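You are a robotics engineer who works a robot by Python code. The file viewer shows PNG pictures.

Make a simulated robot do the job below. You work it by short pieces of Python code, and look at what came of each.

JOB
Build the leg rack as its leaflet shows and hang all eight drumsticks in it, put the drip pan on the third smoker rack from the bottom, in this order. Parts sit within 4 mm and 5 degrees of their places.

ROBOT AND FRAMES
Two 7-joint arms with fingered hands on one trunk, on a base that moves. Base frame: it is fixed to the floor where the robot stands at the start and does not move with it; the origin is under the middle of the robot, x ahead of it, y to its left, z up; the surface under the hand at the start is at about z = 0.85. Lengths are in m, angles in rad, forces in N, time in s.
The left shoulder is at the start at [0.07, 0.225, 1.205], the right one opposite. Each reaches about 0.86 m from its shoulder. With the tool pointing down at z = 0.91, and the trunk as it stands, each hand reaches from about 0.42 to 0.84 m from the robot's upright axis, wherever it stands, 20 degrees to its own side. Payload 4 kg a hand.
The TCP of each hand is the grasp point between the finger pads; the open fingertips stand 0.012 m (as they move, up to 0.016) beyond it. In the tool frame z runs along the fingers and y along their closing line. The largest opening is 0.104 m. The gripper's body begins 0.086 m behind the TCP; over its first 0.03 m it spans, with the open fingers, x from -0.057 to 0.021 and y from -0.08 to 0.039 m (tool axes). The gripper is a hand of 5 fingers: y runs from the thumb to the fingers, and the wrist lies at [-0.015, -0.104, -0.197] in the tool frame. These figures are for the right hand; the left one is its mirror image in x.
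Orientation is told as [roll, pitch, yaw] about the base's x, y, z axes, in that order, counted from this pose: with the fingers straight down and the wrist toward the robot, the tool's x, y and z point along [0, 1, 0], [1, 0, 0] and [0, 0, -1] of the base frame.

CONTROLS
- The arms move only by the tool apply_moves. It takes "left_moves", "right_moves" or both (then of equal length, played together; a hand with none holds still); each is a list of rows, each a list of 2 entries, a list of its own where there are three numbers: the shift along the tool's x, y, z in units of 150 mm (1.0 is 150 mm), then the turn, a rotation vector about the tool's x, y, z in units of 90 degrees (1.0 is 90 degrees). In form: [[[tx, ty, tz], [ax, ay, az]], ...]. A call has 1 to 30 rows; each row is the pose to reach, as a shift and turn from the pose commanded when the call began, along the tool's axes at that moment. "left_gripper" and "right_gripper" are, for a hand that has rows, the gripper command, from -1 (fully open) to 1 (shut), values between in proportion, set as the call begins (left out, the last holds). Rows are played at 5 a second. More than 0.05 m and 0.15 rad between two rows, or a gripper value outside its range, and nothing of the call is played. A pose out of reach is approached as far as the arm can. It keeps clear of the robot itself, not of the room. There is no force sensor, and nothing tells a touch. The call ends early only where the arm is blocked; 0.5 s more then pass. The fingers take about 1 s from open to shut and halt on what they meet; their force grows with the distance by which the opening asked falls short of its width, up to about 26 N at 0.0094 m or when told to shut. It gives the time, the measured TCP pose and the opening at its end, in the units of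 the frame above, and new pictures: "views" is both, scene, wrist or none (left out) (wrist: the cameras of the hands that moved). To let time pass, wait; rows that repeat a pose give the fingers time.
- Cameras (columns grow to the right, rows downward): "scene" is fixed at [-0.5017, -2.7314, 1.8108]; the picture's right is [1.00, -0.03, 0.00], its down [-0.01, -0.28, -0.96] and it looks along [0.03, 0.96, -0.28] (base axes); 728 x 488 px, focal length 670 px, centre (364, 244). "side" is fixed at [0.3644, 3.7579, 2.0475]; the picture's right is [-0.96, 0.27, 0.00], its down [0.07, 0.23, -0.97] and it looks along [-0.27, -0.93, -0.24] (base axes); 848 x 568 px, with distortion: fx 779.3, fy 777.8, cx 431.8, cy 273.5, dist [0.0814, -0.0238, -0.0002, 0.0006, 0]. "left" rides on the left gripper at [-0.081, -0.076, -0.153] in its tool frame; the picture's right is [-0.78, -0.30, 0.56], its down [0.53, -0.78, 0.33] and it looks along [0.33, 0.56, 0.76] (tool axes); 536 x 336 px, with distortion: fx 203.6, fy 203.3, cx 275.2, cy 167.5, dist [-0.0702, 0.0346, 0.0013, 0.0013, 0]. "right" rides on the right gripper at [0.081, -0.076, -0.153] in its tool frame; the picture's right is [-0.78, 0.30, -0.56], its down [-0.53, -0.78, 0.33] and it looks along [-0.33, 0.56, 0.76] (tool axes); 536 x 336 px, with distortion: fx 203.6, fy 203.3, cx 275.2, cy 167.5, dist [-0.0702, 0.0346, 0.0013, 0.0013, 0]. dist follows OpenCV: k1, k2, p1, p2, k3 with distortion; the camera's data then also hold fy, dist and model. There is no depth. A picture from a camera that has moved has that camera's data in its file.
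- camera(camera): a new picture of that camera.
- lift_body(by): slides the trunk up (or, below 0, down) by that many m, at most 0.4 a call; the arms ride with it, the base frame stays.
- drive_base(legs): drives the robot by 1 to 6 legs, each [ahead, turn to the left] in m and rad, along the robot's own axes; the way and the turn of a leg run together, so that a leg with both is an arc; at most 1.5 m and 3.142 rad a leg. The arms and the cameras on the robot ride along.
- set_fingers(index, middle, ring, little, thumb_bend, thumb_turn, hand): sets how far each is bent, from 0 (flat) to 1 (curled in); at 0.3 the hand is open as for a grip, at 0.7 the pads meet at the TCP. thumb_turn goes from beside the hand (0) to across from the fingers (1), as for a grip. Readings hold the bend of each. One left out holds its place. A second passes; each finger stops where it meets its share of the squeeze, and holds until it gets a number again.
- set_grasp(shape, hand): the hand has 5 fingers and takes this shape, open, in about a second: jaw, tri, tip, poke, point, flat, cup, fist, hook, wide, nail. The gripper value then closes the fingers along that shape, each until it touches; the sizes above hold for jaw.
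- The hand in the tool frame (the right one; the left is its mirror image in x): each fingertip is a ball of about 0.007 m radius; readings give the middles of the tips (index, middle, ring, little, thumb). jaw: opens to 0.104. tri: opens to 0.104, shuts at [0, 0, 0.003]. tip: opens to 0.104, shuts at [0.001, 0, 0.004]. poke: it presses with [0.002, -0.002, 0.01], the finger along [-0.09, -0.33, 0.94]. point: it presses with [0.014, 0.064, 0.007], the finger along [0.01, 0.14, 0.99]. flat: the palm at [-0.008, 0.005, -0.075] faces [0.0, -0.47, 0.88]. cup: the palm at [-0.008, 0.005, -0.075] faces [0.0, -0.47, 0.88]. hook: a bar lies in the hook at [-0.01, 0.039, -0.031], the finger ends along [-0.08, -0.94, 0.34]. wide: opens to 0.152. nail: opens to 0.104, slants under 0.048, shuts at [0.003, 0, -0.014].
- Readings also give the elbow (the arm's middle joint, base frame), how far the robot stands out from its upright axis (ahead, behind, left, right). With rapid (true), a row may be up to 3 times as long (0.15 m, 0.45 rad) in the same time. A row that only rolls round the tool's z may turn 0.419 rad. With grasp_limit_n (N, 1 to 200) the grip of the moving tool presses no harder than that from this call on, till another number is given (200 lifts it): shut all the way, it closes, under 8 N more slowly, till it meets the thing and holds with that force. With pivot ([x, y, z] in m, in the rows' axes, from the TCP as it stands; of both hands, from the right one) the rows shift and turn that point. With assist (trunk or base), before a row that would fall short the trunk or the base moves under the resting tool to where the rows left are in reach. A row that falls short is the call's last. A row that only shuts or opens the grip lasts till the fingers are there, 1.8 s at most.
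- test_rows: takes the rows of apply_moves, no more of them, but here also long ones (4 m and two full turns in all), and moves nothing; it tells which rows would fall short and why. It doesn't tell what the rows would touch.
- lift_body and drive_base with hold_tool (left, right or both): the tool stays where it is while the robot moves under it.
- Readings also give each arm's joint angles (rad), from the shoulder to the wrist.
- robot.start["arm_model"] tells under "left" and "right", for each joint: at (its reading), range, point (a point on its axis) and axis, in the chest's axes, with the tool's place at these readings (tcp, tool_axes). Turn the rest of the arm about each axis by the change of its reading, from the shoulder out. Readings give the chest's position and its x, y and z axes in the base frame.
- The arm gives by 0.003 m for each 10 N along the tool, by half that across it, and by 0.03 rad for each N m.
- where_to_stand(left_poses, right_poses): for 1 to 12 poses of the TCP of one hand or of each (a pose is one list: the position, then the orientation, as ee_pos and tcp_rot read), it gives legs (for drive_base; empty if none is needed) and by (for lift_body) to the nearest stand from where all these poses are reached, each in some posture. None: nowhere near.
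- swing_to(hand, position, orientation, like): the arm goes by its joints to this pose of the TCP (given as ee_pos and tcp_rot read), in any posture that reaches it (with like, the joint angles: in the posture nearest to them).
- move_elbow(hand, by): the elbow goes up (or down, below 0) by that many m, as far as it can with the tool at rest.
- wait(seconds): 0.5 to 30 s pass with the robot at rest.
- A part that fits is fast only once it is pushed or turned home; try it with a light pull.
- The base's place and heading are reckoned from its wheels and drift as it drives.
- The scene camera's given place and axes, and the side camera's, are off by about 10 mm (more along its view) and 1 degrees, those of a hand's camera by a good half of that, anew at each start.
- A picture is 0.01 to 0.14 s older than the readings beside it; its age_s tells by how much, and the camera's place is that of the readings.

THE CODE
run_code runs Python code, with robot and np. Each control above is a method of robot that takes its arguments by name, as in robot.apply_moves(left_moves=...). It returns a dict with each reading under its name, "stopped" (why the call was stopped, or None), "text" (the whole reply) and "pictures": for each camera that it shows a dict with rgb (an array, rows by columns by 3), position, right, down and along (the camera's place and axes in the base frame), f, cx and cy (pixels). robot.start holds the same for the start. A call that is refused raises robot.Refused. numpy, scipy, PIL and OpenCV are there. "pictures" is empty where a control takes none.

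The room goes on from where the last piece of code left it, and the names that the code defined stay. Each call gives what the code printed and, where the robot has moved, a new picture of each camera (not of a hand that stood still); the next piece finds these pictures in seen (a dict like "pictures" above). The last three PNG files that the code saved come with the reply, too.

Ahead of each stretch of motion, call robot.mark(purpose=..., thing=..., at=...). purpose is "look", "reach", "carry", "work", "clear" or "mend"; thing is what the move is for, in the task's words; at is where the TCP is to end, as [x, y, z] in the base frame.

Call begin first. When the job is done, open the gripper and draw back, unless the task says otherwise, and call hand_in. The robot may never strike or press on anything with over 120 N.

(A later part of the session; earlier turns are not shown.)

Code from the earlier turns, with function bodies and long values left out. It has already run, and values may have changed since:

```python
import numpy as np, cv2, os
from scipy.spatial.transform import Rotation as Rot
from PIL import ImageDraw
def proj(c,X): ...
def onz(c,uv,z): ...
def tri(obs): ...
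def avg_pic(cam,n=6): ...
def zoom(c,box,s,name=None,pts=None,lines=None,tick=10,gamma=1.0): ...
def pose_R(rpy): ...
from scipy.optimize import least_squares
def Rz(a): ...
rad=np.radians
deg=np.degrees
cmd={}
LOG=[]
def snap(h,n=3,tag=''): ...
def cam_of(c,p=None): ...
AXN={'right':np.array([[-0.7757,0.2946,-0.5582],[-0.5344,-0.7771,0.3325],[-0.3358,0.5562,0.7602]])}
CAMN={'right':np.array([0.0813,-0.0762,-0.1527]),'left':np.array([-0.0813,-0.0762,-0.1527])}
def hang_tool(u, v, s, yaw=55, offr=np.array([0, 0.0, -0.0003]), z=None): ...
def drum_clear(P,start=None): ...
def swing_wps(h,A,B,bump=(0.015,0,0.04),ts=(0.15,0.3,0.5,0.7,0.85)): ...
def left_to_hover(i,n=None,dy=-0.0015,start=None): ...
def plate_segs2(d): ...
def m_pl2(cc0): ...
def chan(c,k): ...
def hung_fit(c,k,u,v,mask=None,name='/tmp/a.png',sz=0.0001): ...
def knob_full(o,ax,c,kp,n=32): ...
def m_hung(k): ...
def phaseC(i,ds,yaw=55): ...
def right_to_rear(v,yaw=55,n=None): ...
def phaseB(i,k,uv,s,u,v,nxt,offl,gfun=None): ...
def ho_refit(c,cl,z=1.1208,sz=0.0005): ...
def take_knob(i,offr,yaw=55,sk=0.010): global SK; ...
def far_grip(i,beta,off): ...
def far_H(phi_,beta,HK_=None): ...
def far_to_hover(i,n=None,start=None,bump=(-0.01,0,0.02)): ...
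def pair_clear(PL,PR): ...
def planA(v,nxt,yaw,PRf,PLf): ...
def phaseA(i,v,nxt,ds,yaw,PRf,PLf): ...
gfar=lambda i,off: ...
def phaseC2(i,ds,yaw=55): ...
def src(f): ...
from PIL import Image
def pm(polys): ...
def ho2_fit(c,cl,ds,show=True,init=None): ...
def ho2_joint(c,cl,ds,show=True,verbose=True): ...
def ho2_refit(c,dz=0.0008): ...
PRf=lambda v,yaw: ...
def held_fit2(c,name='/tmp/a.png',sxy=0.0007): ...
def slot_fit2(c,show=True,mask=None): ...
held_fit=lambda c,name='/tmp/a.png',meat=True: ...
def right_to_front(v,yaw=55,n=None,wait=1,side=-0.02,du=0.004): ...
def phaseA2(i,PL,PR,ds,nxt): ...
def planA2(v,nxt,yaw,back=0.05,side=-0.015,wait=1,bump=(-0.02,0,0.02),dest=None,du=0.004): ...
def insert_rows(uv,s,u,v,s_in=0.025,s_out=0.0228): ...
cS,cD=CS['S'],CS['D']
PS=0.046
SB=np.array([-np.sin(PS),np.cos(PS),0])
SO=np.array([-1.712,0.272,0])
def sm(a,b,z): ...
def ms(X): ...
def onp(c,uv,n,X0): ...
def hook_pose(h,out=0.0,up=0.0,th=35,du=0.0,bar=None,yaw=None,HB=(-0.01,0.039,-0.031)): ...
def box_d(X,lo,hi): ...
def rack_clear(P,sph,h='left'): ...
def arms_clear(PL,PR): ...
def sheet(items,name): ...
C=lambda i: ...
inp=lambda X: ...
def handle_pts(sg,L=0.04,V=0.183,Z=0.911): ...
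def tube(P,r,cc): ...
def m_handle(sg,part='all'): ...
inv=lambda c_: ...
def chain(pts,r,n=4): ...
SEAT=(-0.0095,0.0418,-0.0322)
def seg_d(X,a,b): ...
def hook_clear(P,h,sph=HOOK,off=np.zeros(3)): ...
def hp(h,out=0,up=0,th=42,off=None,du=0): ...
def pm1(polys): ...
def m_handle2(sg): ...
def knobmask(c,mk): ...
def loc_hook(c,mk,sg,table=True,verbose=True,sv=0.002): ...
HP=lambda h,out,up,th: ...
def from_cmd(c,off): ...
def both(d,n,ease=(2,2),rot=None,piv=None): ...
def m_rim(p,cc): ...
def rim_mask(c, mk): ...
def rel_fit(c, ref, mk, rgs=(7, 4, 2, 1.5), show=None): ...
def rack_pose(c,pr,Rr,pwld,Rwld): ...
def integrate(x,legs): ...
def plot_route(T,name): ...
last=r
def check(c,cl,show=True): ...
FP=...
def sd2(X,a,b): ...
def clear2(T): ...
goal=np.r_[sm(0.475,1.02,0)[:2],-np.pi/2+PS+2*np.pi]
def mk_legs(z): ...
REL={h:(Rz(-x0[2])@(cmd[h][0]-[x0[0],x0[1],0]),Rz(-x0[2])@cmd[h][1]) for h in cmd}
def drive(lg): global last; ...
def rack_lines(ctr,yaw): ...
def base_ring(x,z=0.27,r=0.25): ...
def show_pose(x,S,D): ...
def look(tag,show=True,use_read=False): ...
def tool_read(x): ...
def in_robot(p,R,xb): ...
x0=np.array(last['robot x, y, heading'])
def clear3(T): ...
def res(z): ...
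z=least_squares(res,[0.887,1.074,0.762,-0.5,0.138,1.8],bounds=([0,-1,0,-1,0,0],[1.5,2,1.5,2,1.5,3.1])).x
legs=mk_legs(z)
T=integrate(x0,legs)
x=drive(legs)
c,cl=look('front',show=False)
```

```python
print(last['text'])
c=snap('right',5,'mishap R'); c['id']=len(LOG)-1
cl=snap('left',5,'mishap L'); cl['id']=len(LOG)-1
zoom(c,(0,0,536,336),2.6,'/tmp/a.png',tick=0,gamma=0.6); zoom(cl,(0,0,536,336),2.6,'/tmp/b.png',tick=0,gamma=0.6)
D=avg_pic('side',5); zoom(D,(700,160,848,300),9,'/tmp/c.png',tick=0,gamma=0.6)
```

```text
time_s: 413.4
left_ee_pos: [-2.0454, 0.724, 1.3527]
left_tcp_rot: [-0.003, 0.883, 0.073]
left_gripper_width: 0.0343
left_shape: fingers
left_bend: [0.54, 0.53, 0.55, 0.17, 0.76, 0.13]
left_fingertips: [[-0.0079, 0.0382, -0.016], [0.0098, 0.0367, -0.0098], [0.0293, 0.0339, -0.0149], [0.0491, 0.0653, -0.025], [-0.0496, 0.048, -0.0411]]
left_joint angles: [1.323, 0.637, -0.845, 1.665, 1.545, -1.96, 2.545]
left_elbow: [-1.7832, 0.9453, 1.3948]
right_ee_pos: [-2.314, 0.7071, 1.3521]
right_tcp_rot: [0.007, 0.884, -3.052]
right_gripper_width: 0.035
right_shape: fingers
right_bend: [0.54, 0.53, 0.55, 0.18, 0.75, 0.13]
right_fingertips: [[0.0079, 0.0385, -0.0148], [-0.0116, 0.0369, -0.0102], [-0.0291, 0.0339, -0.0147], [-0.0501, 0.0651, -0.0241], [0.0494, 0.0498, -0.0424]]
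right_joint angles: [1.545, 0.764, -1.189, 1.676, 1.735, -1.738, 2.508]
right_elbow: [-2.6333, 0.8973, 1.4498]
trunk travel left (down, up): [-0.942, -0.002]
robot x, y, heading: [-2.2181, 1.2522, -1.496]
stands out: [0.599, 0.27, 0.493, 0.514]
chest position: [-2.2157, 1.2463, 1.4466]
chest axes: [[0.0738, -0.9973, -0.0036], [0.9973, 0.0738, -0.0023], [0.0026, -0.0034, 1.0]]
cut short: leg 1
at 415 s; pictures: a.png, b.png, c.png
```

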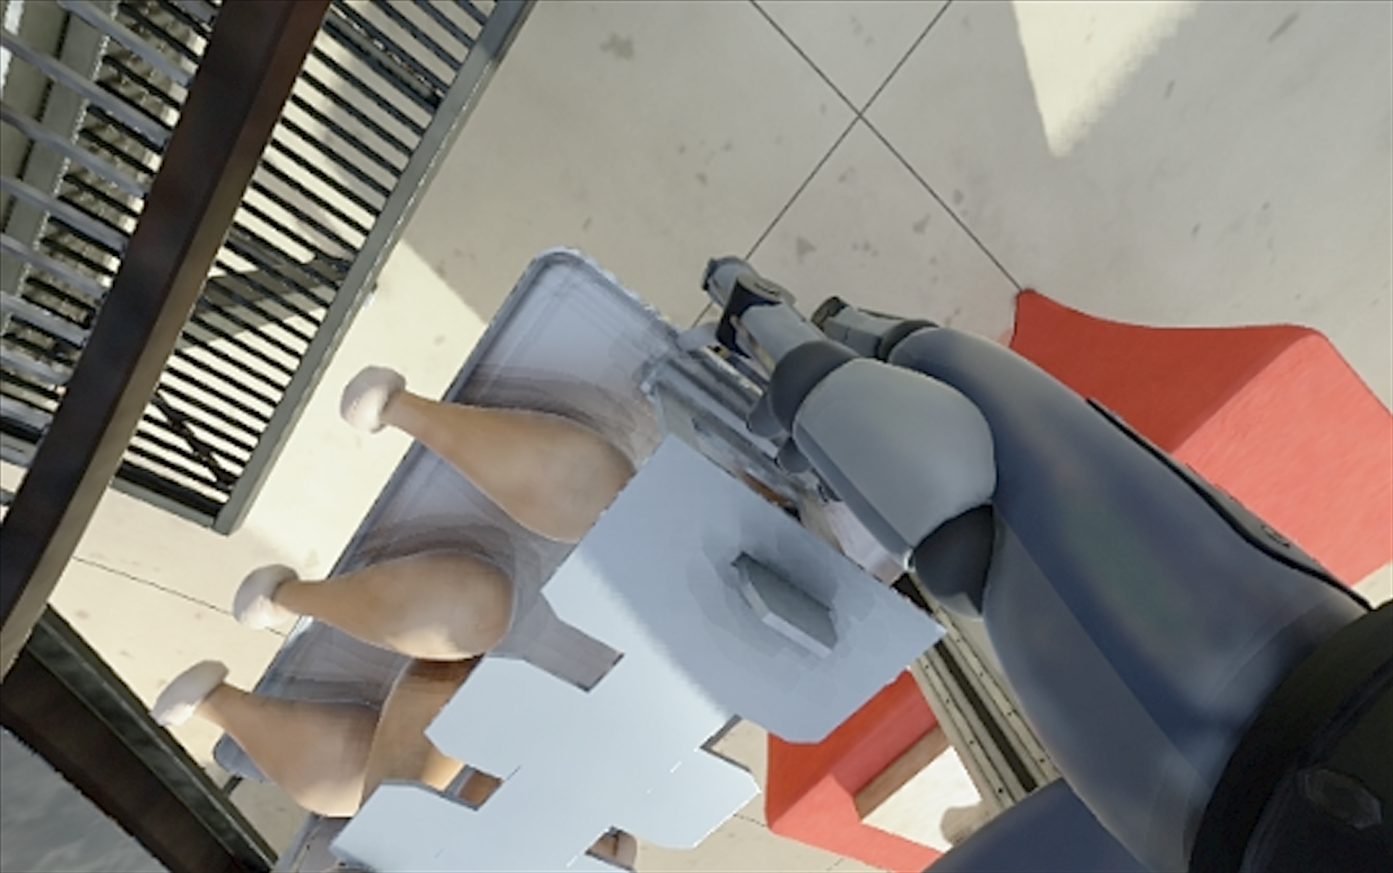

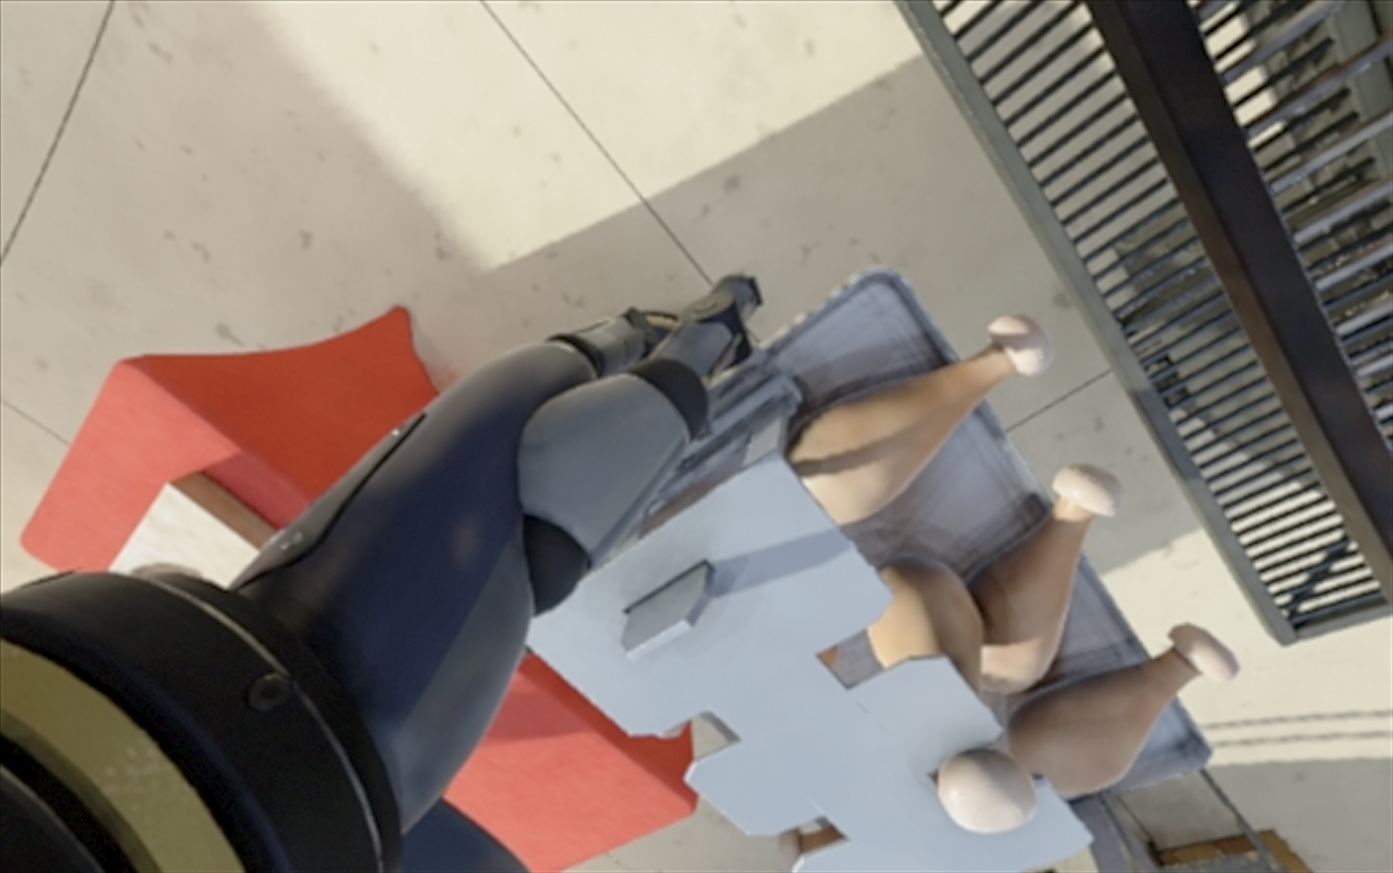

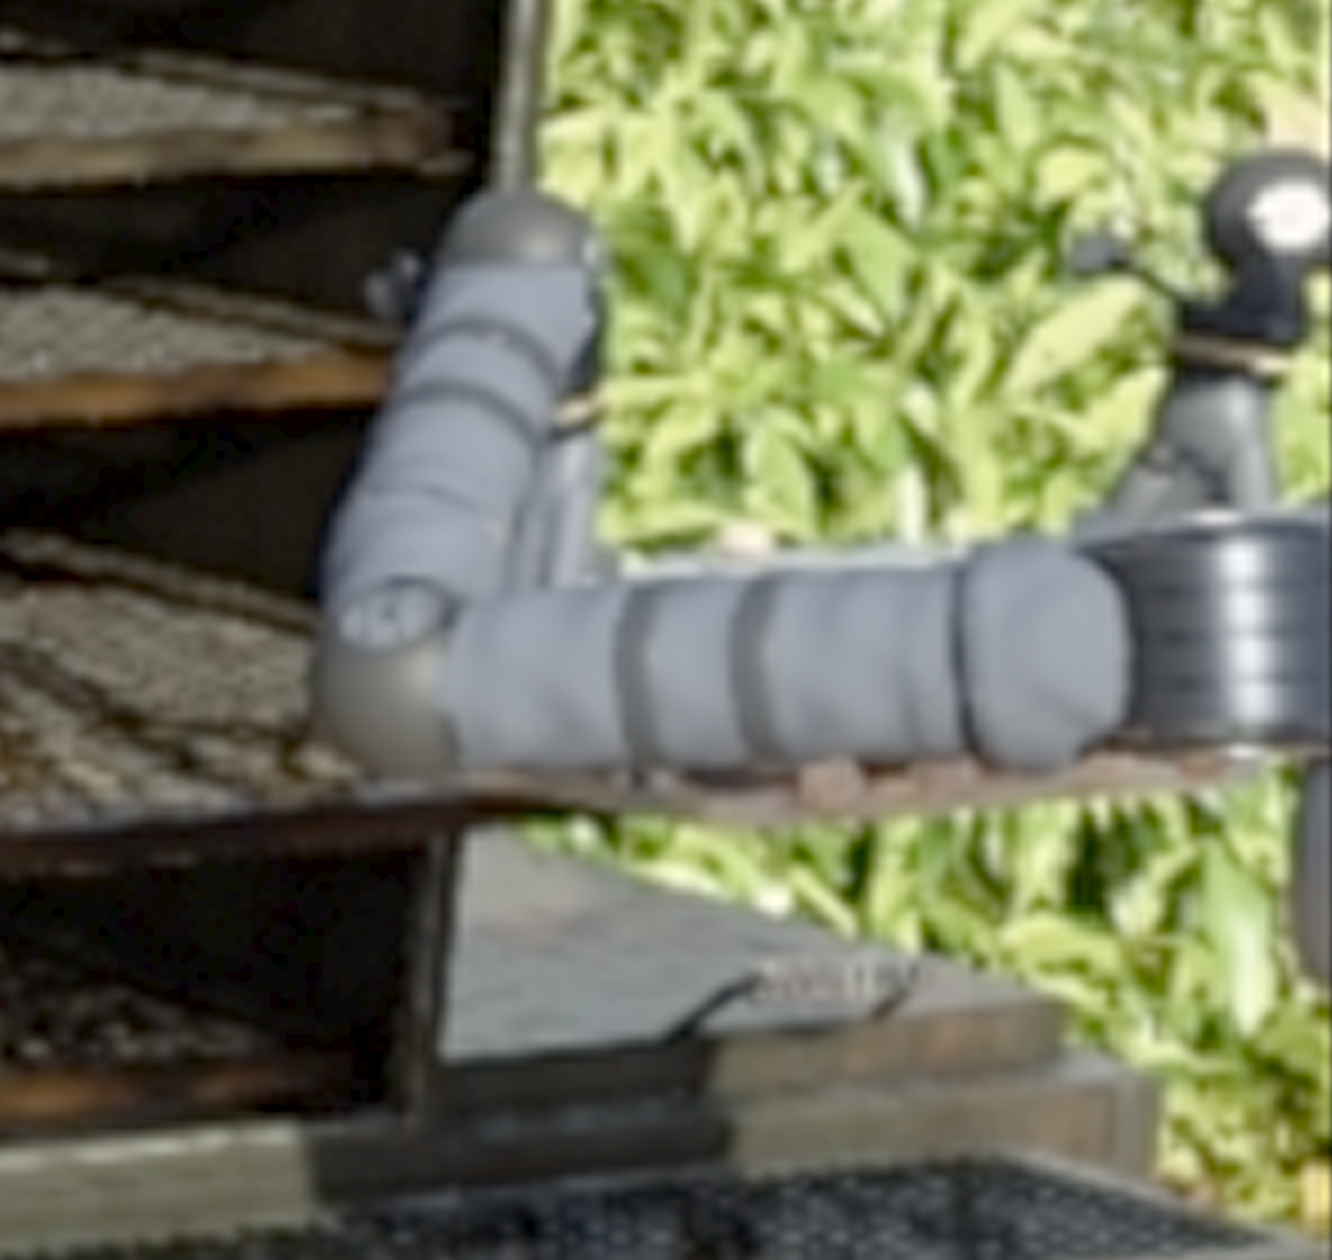

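```python
sheet([(c['id'],(0,0,220,260),3),(cl['id'],(330,0,536,260),3)],'/tmp/a.png')
D0=avg_pic('side',5); zoom(D0,(735,245,848,330),11,'/tmp/b.png',tick=10,gamma=0.7)
S0=avg_pic('scene',4); zoom(S0,(60,200,440,400),3.5,'/tmp/c.png',tick=0,gamma=0.7)
```

```text
at 415 s; pictures: a.png, b.png, c.png
```

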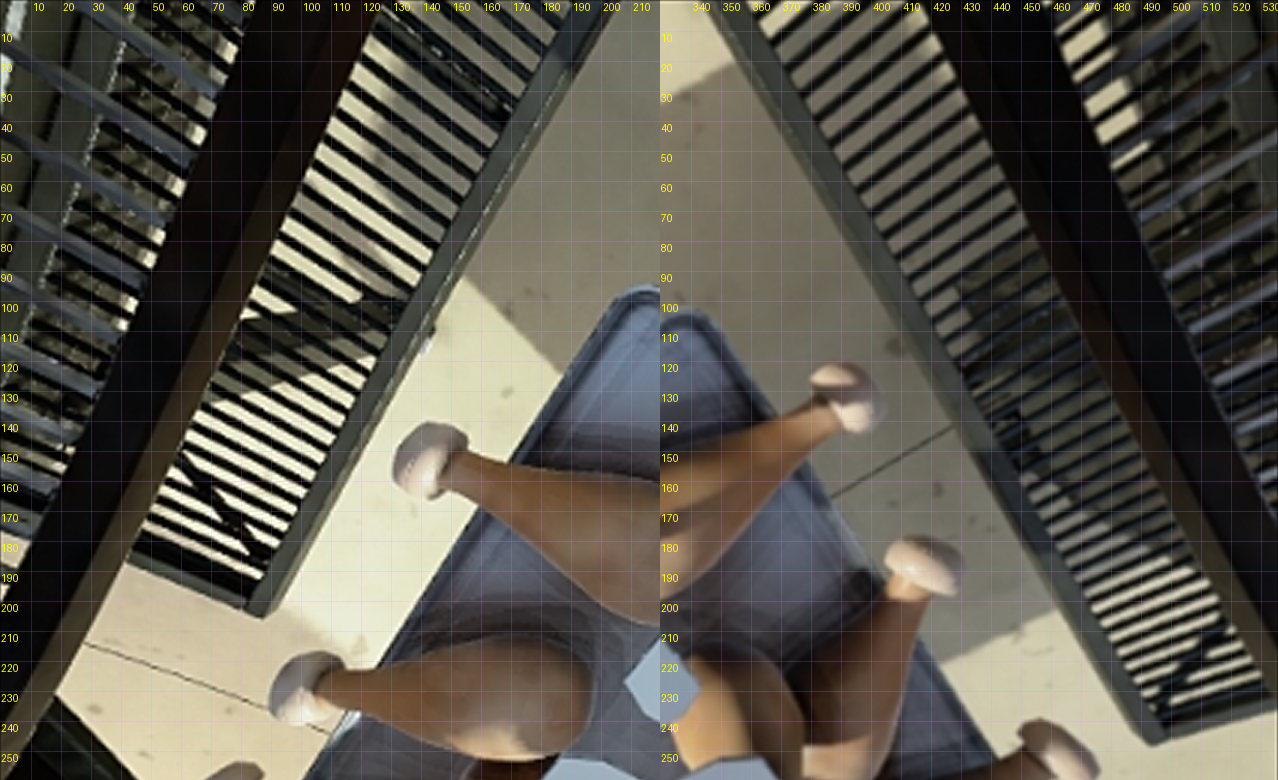

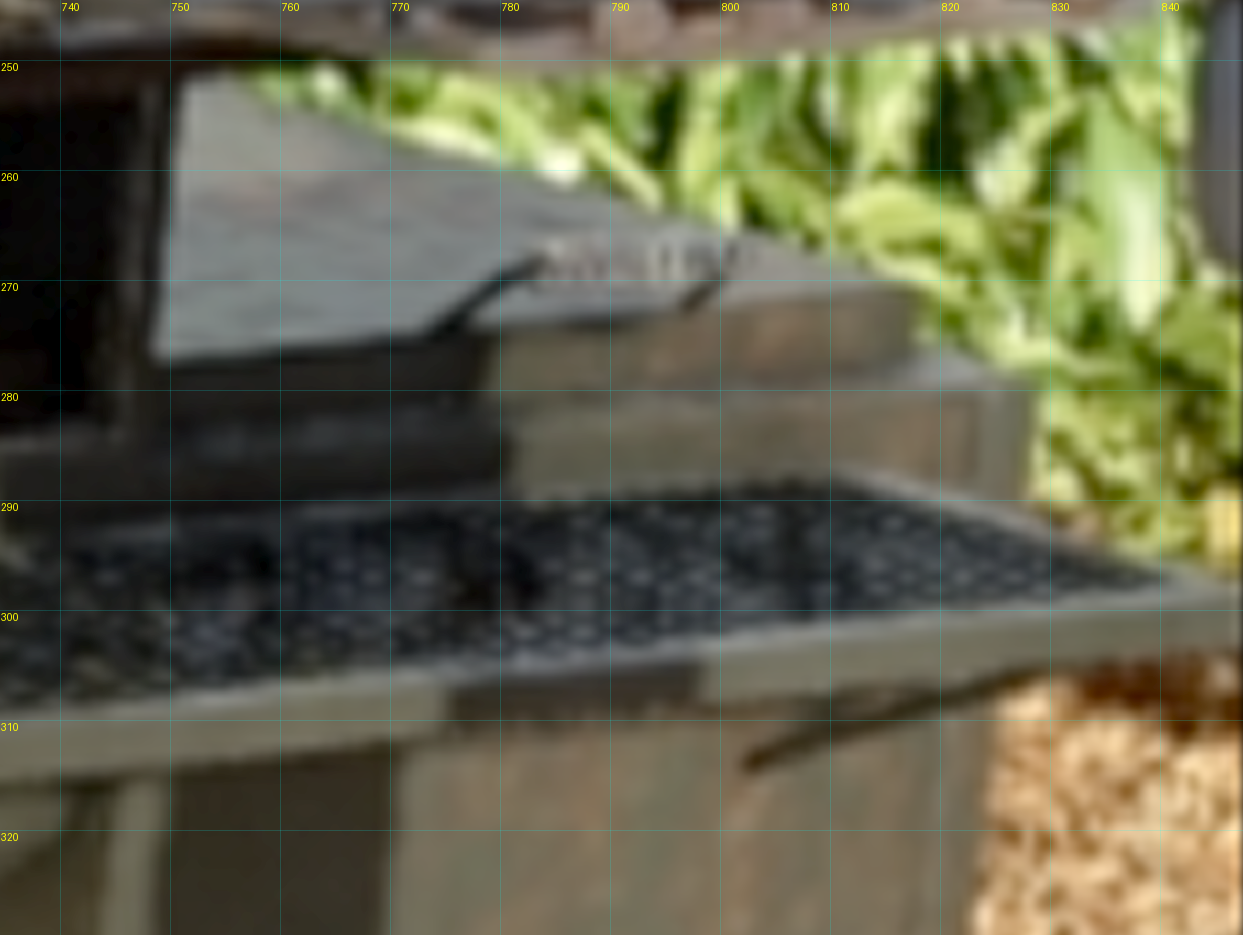

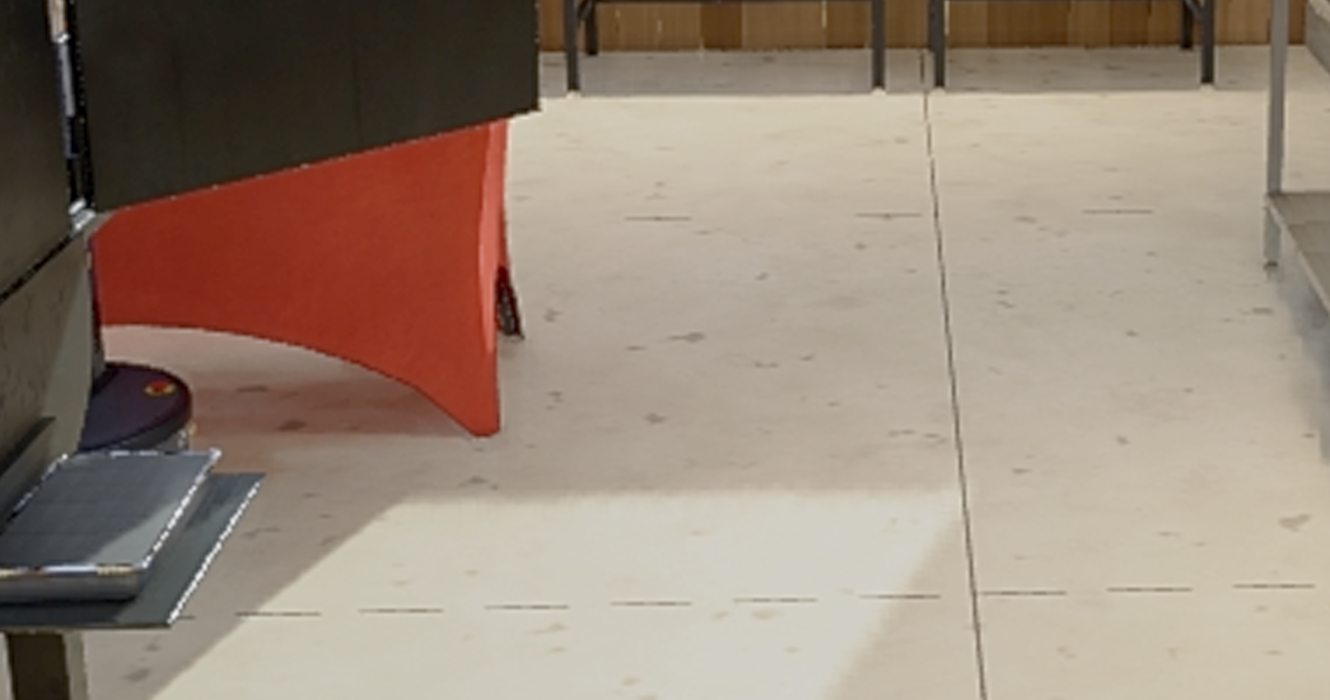

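```python
cR,cL=cam_of(c),cam_of(cl)
for z in (0.86,0.87,0.88,0.89,0.90):
    A=onz(cR,(84,202.5),z); B=onz(cL,(495,244),z); A2=onz(cR,(194,3),z); B2_=onz(cL,(351,3),z)
    print(z,'FL',ms(A)[:2].round(3),'FR',ms(B)[:2].round(3),'len',round(float(np.linalg.norm(A-B)),3),'edge',ms(A2)[:2].round(3),ms(B2_)[:2].round(3),'| side',ms(onz(cD,(661.5,317),z))[:2].round(3),ms(onz(cD,(849,297.5),z))[:2].round(3))
for z in (1.21,1.225,1.24,1.255):
    print(z,[ms(onz(cR,uv,z))[:2].round(3).tolist() for uv in ((110,0),(6,222),(84,0),(0,195))],[ms(onz(cL,uv,z))[:2].round(3).tolist() for uv in ((432,0),(536,208),(458,0),(536,175))])
for k,uv in {'lid FL':(748.5,277),'lid FR':(817.5,270.5),'lid bot R':(817.5,278.5),'body top R':(828,279),'handle L':(783,267.5),'handle R':(801,267),'handle foot L':(773,275),'foot R':(797,272.5)}.items():
    print(k,[ms(onp(cD,uv,SB,SO+b*SB)).round(3).tolist() for b in (-0.04,0,0.04)])
print('robot',ms([x[0],x[1],0]),x[2]+np.pi/2-PS)
```

```text
0.86 FL [-0.036  0.19 ] FR [1.131 0.139] len 1.168 edge [0.691 0.16 ] [0.167 0.191] | side [0.079 0.152] [1.238 0.166]
0.87 FL [-0.026  0.193] FR [1.117 0.142] len 1.144 edge [0.691 0.163] [0.168 0.194] | side [0.06  0.179] [1.208 0.193]
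0.88 FL [-0.015  0.196] FR [1.103 0.146] len 1.119 edge [0.69  0.167] [0.169 0.197] | side [0.04  0.206] [1.179 0.22 ]
0.89 FL [-0.004  0.199] FR [1.09 0.15] len 1.095 edge [0.689 0.17 ] [0.17 0.2 ] | side [0.021 0.234] [1.15  0.247]
0.9 FL [0.006 0.202] FR [1.076 0.154] len 1.07 edge [0.688 0.174] [0.171 0.203] | side [0.001 0.261] [1.121 0.274]
1.21 [[0.607, 0.215], [0.245, 0.228], [0.589, 0.198], [0.29, 0.209]] [[0.259, 0.23], [0.599, 0.212], [0.276, 0.21], [0.541, 0.199]]
1.225 [[0.609, 0.224], [0.266, 0.236], [0.592, 0.207], [0.308, 0.218]] [[0.258, 0.238], [0.58, 0.221], [0.274, 0.219], [0.525, 0.209]]
1.24 [[0.611, 0.233], [0.286, 0.244], [0.595, 0.217], [0.327, 0.227]] [[0.257, 0.246], [0.562, 0.23], [0.272, 0.228], [0.51, 0.218]]
1.255 [[0.613, 0.241], [0.307, 0.252], [0.598, 0.226], [0.345, 0.236]] [[0.256, 0.254], [0.544, 0.239], [0.27, 0.237], [0.495, 0.228]]
lid FL [[0.752, -0.04, 0.966], [0.717, 0.0, 0.979], [0.682, 0.04, 0.992]]
lid FR [[1.212, -0.04, 0.965], [1.172, 0.0, 0.978], [1.132, 0.04, 0.991]]
lid bot R [[1.219, -0.04, 0.918], [1.179, 0.0, 0.931], [1.139, 0.04, 0.945]]
body top R [[1.293, -0.04, 0.909], [1.252, 0.0, 0.922], [1.211, 0.04, 0.936]]
handle L [[0.974, -0.04, 1.002], [0.937, 0.0, 1.014], [0.9, 0.04, 1.027]]
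handle R [[1.096, -0.04, 0.995], [1.057, 0.0, 1.008], [1.018, 0.04, 1.02]]
handle foot L [[0.913, -0.04, 0.964], [0.876, 0.0, 0.977], [0.839, 0.04, 0.99]]
foot R [[1.073, -0.04, 0.965], [1.035, 0.0, 0.978], [0.996, 0.04, 0.991]]
robot [0.4605 1.0024 0.    ] 0.028796326794896562
at 415 s; pictures: none, as the robot has not moved
```

```python
def ortho(cam,img,z,box,res=0.003):
    xs=np.arange(box[0],box[1],res); ys=np.arange(box[3],box[2],-res); X,Y=np.meshgrid(xs,ys); P=np.c_[X.ravel(),Y.ravel(),np.full(X.size,z)]
    v=P-cam['position']; ok=(v@cam['along'])/np.linalg.norm(v,axis=1)>0.45; uv=proj(cam,P); uv[~ok]=-10
    im=cv2.remap(np.clip(img,0,255).astype(np.uint8),uv[:,0].reshape(X.shape).astype(np.float32),uv[:,1].reshape(X.shape).astype(np.float32),cv2.INTER_LINEAR)
    I=Image.fromarray((255*(im/255.)**0.75).astype(np.uint8)); Dr=ImageDraw.Draw(I,'RGBA'); st=0.2 if box[1]-box[0]>1 else 0.05
    for x_ in np.arange(np.ceil(box[0]/st)*st,box[1],st): u=(x_-box[0])/res; Dr.line([(u,0),(u,I.height)],fill=(0,255,255,60)); Dr.text((u+2,2),'%.2f'%x_,fill=(255,255,0,255))
    for y_ in np.arange(np.ceil(box[2]/st)*st,box[3],st): v=(box[3]-y_)/res; Dr.line([(0,v),(I.width,v)],fill=(0,255,255,60)); Dr.text((2,v+2),'%.2f'%y_,fill=(255,255,0,255))
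    return I
box=(-3.7,-1.2,1.3,2.8)
A=ortho(cR,c['rgb'],0.74,box); B=ortho(cL,cl['rgb'],0.74,box)
I=Image.new('RGB',(A.width,2*A.height)); I.paste(A,(0,0)); I.paste(B,(0,A.height)); I.save('/tmp/a.png')
print(ms(onz(cL,(48,138),0.74)),onz(cL,(48,138),0.74),onz(cL,(9,208),0.74),onz(cL,(155,119),0),onz(cR,(503,127),0.74),onz(cR,(394,112),0))
```

```text
[-0.2709  1.478   0.74  ] [-1.5094  1.7609  0.74  ] [-1.5994  2.3967  0.74  ] [-1.5529  1.7873  0.    ] [-3.0037  1.5431  0.74  ] [-2.9777  1.5798  0.    ]
at 415 s; pictures: a.png
```

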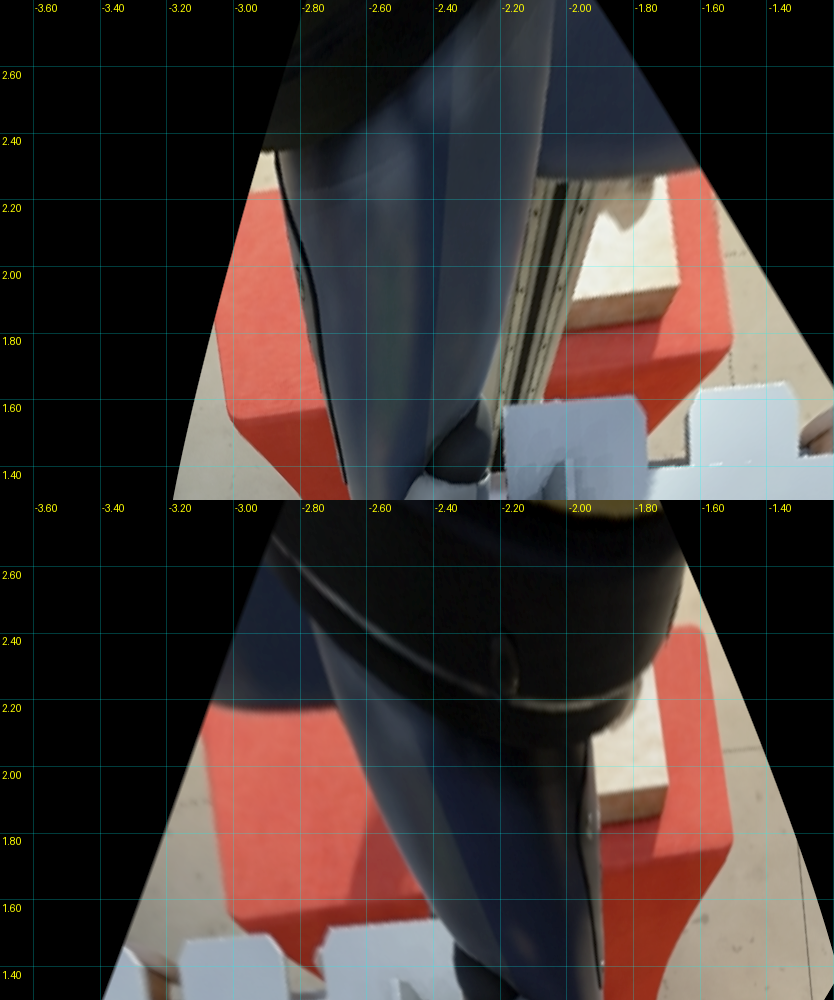

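```python
robot.mark(purpose='mend',thing='drip pan',at=[-2.57,1.73,0.82])
r=robot.lift_body(by=-0.215); last=r; print(r['time_s'],r['stopped'],r['chest position'])
assert not r['stopped']
for h in REL: REL[h]=(REL[h][0]+[0,0,-0.215],REL[h][1])
c1=snap('right',3,'low R'); c1['id']=len(LOG)-1
c2=snap('left',3,'low L'); c2['id']=len(LOG)-1
x=drive([(0,-2.2)]); print(last['text'][-120:],last['chest axes'])
c=snap('right',4,'turn R'); c['id']=len(LOG)-1
cl=snap('left',4,'turn L'); cl['id']=len(LOG)-1
box=(-3.3,-1.3,1.3,2.6)
A=ortho(cam_of(c),c['rgb'],0.74,box); B=ortho(cam_of(cl),cl['rgb'],0.74,box)
I=Image.new('RGB',(2*A.width,A.height)); I.paste(A,(0,0)); I.paste(B,(A.width,0)); I.save('/tmp/a.png')
sheet([(c1['id'],(0,0,300,336),2.2),(c2['id'],(280,0,536,336),2.2)],'/tmp/b.png')
```

```text
418.2 None [-2.2185, 1.2472, 1.2326]
t 444.1 took 25.9 None [-2.2193  1.2479  2.564 ] [0.53, 0.53, 0.55, 0.17, 0.76, 0.13] [0.54, 0.53, 0.56, 0.18, 0.75, 0.13]
ion: [-2.2219, 1.2525, 1.2322]
chest axes: [[-0.8364, 0.5481, -0.0027], [-0.5481, -0.8364, 0.0], [-0.0023, 0.0015, 1.0]] [[-0.8364, 0.5481, -0.0027], [-0.5481, -0.8364, 0.0], [-0.0023, 0.0015, 1.0]]
at 444 s; pictures: scene, right, left, side, a.png, b.png
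```

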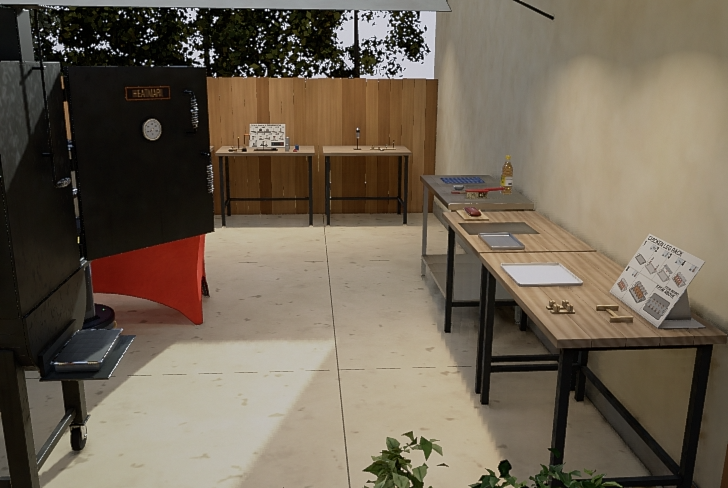

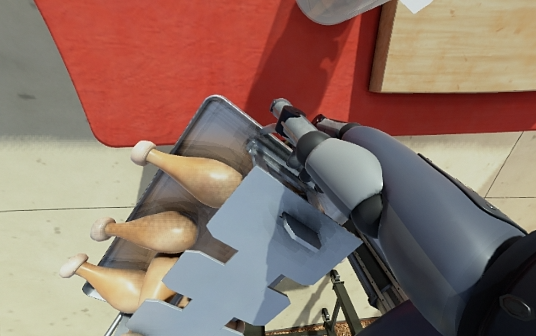

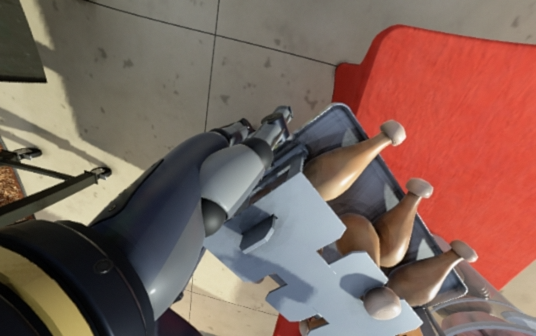

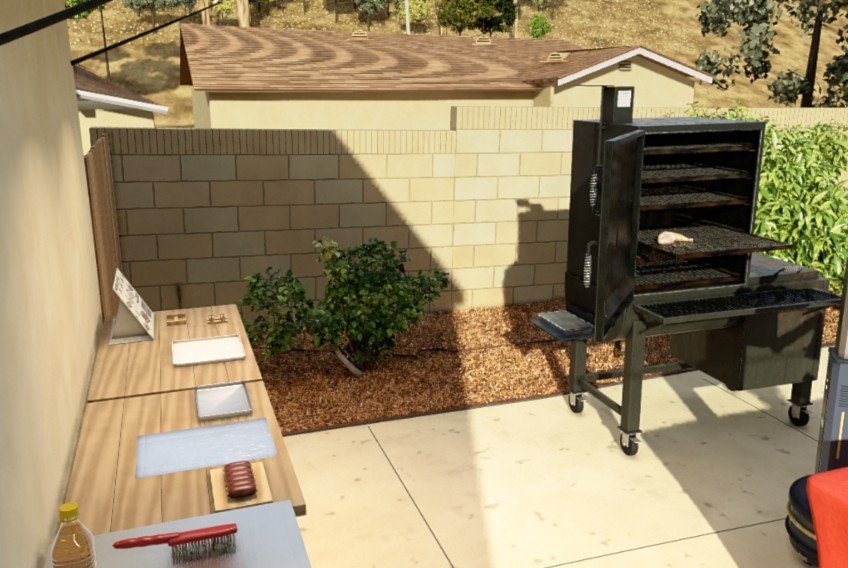

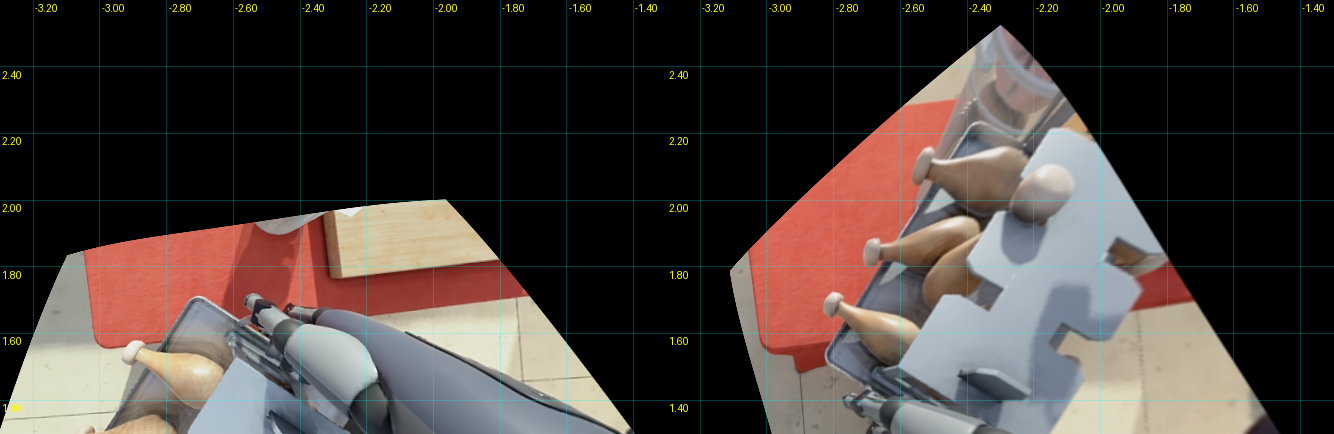

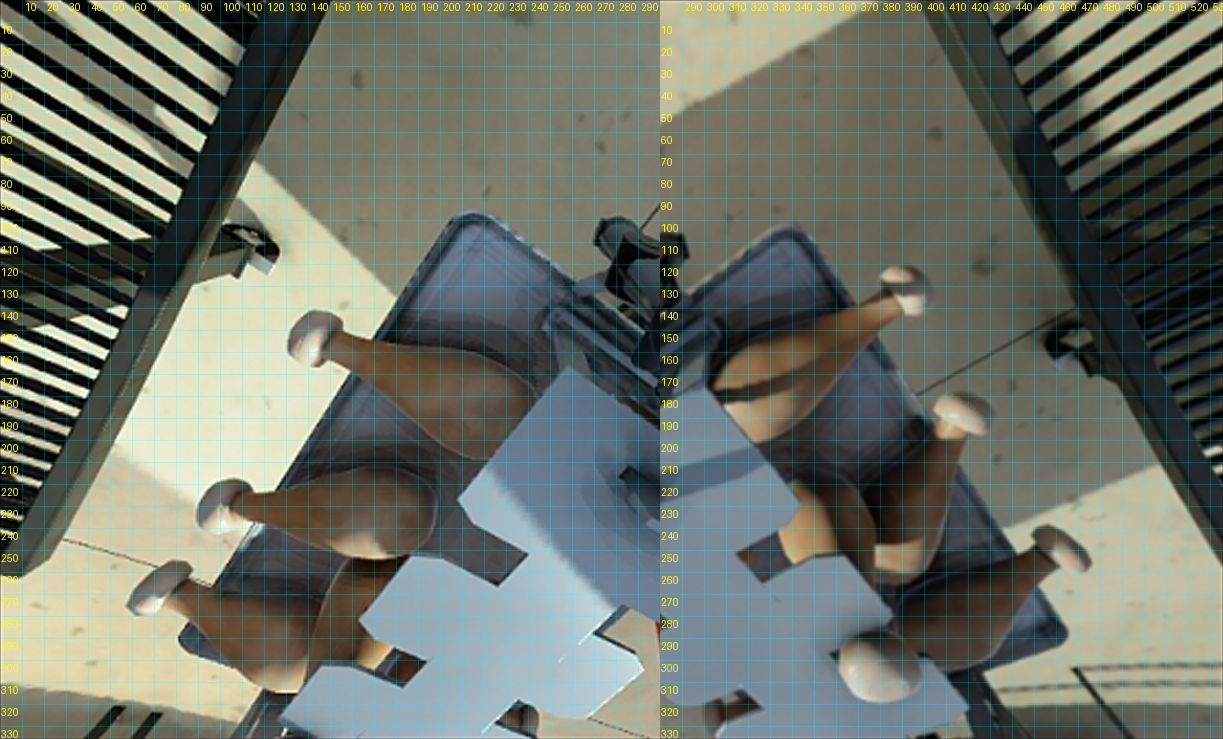

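```python
x0=np.array(last['robot x, y, heading']); goal=np.array([-2.545,1.283,2.12])
def res(z): T=integrate(x0,[(0,z[0]),(z[1],z[2])]); return T[-1]-goal
z=least_squares(res,[1.3,0.35,-1.7]).x; print(z)
T=integrate(x0,[(0,z[0]),(z[1],z[2])]); TE=((-1.51,1.765),(-3.005,1.545)); print('base to table',(sd2(T[:,:2],*TE)-0.27).min().round(3))
for (a,b),r_ in FP[:-1]+[((0.70,0.15),0.02),((0.70,-0.15),0.02),((0.53,-0.23),0.03)]:
    X=T[:,:2]+np.c_[np.cos(T[:,2])*a-np.sin(T[:,2])*b,np.sin(T[:,2])*a+np.cos(T[:,2])*b]; print((a,b),'tub',(np.linalg.norm(X-[-2.44,2.01],axis=1).min()-0.13-r_).round(3),'min y',X[:,1].min().round(2))
x=drive([(0,z[0]),(z[1],z[2])]); print(last['text'][-150:])
def sway(n=6):
    o=[]
    for k in range(n):
        r=robot.camera(camera='right'); p=r['pictures']['right']; o.append(Rz(-x[2])@(np.array(p['position'])-[x[0],x[1],0]))
    return (np.array(o)*1000).round(0)
print(sway().T)
c=snap('right',4,'red R'); c['id']=len(LOG)-1
cl=snap('left',4,'red L'); cl['id']=len(LOG)-1
box=(-3.3,-2.1,1.3,2.5)
A=ortho(cam_of(c),c['rgb'],0.74,box,0.002); B=ortho(cam_of(cl),cl['rgb'],0.74,box,0.002)
I=Image.new('RGB',(2*A.width,A.height)); I.paste(A,(0,0)); I.paste(B,(A.width,0)); I.save('/tmp/a.png')
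```

```text
[ 1.3845  0.378  -1.8285]
base to table 0.056
(0.348, 0.4) tub 0.681 min y 0.69
(0.33, -0.437) tub 0.011 min y 1.31
(0.07, 0.27) tub 0.68 min y 0.91
(0.07, -0.27) tub 0.304 min y 1.38
(0.2, 0.35) tub 0.692 min y 0.8
(0.2, -0.37) tub 0.16 min y 1.36
(0.45, 0.3) tub 0.588 min y 0.71
(0.45, -0.32) tub -0.002 min y 1.14
(0.62, 0.19) tub 0.491 min y 0.67
(0.62, -0.19) tub 0.114 min y 0.93
(0.6, 0) tub 0.3 min y 0.81
(0.7, 0.15) tub 0.484 min y 0.64
(0.7, -0.15) tub 0.196 min y 0.85
(0.53, -0.23) tub 0.082 min y 1.02
t 480.9 took 36.8 None [-2.5408  1.2863  2.114 ] [0.54, 0.53, 0.56, 0.17, 0.76, 0.13] [0.54, 0.53, 0.56, 0.18, 0.75, 0.13]
est position: [-2.5442, 1.2863, 1.2335]
chest axes: [[-0.5109, 0.8596, -0.0024], [-0.8596, -0.5109, -0.0002], [-0.0014, 0.0019, 1.0]]
cut short: leg 2
[[ 612.  614.  614.  614.  612.  612.]
 [-212. -215. -216. -215. -215. -215.]
 [1287. 1284. 1285. 1285. 1284. 1284.]]
at 482 s; pictures: scene, right, left, side, a.png
```

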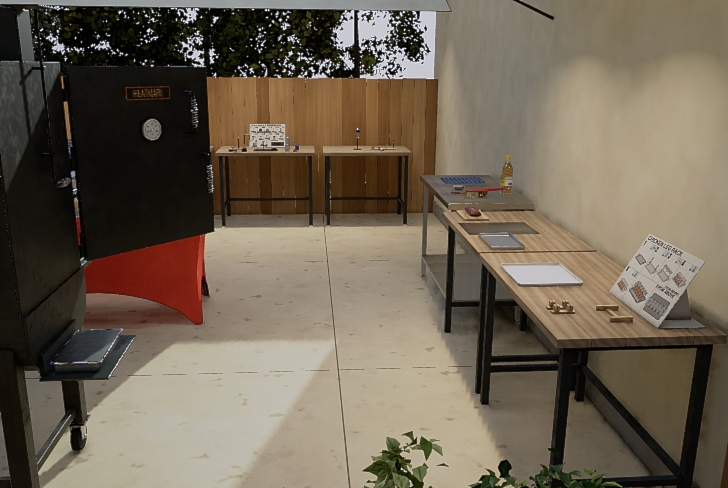

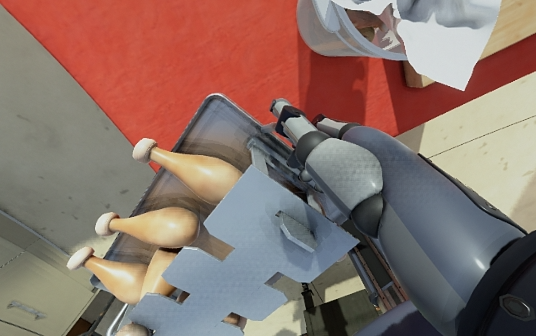

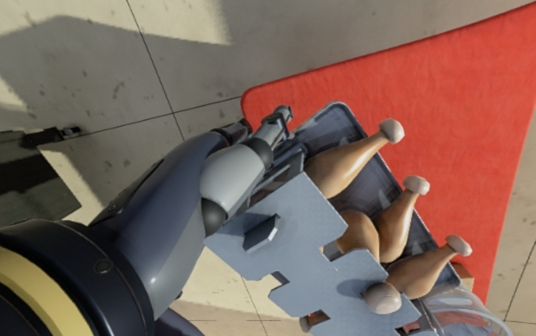

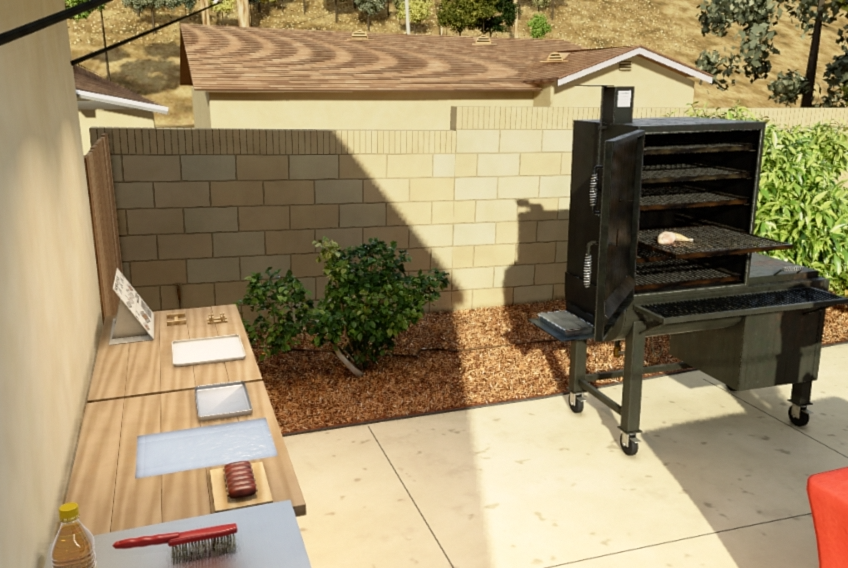

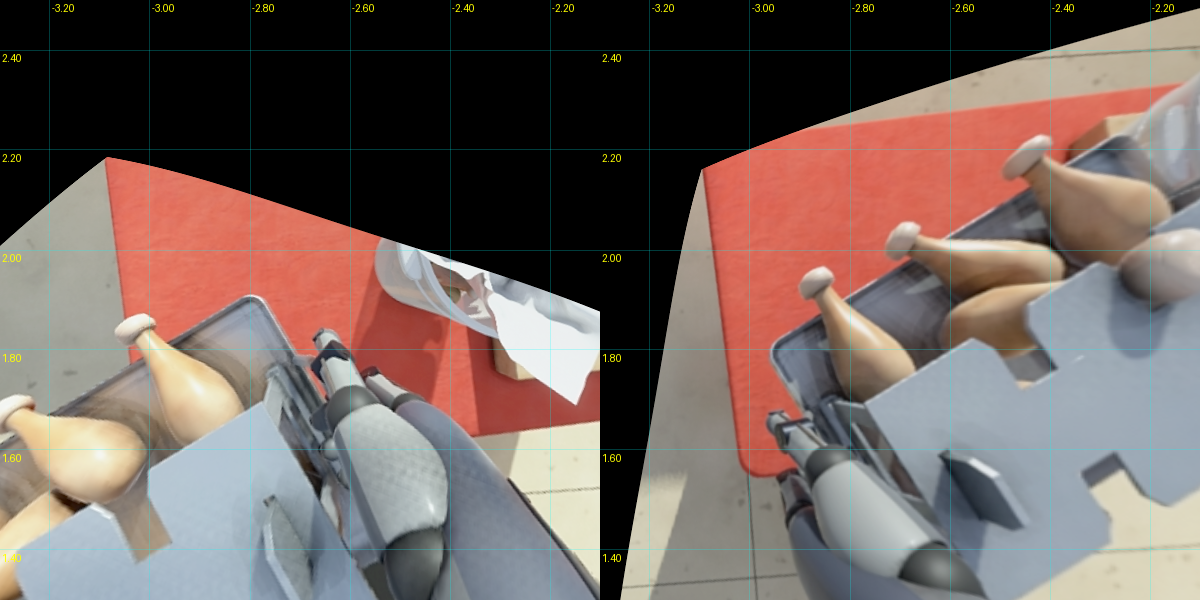

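```python
import re
ix={l['tag']:i for i,l in enumerate(LOG)}; C=lambda t: cam_of(LOG[ix[t]])
print('paper',tri([(C('turn R'),(416,14)),(C('red R'),(464,90))]))
print('board',tri([(C('turn R'),(370,91)),(C('red R'),(407,87))]))
# table top from its west edge, seen from both sides
for z in (0.72,0.73,0.74,0.75,0.76):
    P=[onz(C('red R'),(1,2),z),onz(C('red R'),(131,142),z),onz(C('turn R'),(34,2),z),onz(C('turn R'),(88,122),z),onz(C('red L'),(262,85.5),z),onz(C('red L'),(534,2.5),z),onz(C('turn L'),(410,26),z),onz(C('turn L'),(534,44),z)]
    print(z,[round(float((p[:2]-[-3.005,1.545])@[np.cos(0.146),np.sin(0.146)]),3) for p in P])
def tips_of(t,h): return np.array(eval(re.search(h+r' fingertips at the last pose[^:]*: (\[\[.*?\]\])',t).group(1)))
def read_cmd():
    out={}
    for h in ('left','right'):
        tp=np.array(last[h+'_fingertips']); X=[];Y=[]
        for d in ([0,0,0],[0,0.1,0.1],[0,-0.05,-0.05],[0.08,0,0],[-0.08,0,0],[0,0.06,-0.06],[0,-0.04,0.04]):
            t=robot.test_rows(**{h+'_moves':[[list(np.array(d)/0.15),[0,0,0]]]})['text']
            if 'every row' in t: X.append(tp+d); Y.append(tips_of(t,h))
        X=np.concatenate(X); Y=np.concatenate(Y); R,_=Rot.align_vectors(Y-Y.mean(0),X-X.mean(0)); R=R.as_matrix(); p=Y.mean(0)-R@X.mean(0)
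        pm_,Rm=np.array(last[h+'_ee_pos']),pose_R(last[h+'_tcp_rot']); hd=last['robot x, y, heading'][2]
        print(h,len(X)//5,'resid',np.abs(X@R.T+p-Y).max().round(4),'cmd-read',(Rz(-hd)@(p-pm_)*1000).round(1),deg(Rz(-hd)@Rot.from_matrix(R@Rm.T).as_rotvec()).round(2),'cmd-mine',(Rz(-hd)@(p-cmd[h][0])*1000).round(1),deg(Rz(-hd)@Rot.from_matrix(R@cmd[h][1].T).as_rotvec()).round(2)); out[h]=(p,R)
    return out
cm=read_cmd()
zoom(c,(280,0,536,120),5,'/tmp/a.png',tick=10); zoom(cl,(400,240,536,336),7,'/tmp/b.png',tick=10)
```

```text
paper (array([-2.4765,  1.8325,  1.0742]), [array([-1.5,  0.5]), array([ 1.5, -0.6])])
board (array([-2.3248,  1.7652,  0.7692]), [array([-1.2,  0.2]), array([ 1.2, -0.6])])
0.72 [-0.003, -0.01, -0.017, -0.022, -0.008, 0.002, -0.018, -0.014]
0.73 [0.004, -0.003, -0.009, -0.014, -0.008, 0.002, -0.015, -0.011]
0.74 [0.011, 0.004, -0.002, -0.007, -0.008, 0.002, -0.012, -0.009]
0.75 [0.018, 0.011, 0.006, 0.001, -0.008, 0.002, -0.01, -0.006]
0.76 [0.025, 0.017, 0.013, 0.009, -0.008, 0.001, -0.007, -0.003]
left 7 resid 0.0011 cmd-read [-1.7  0.8  2.7] [-0.   -0.09  0.04] cmd-mine [-6.8  2.2 -8.3] [-4.09 -0.38 -0.68]
right 7 resid 0.0013 cmd-read [-1.8  0.9  1.2] [-0.09 -0.05  0.25] cmd-mine [-12.6   0.3  -8.2] [ 4.4  -0.24 -0.2 ]
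at 482 s; pictures: scene, side, a.png, b.png
```

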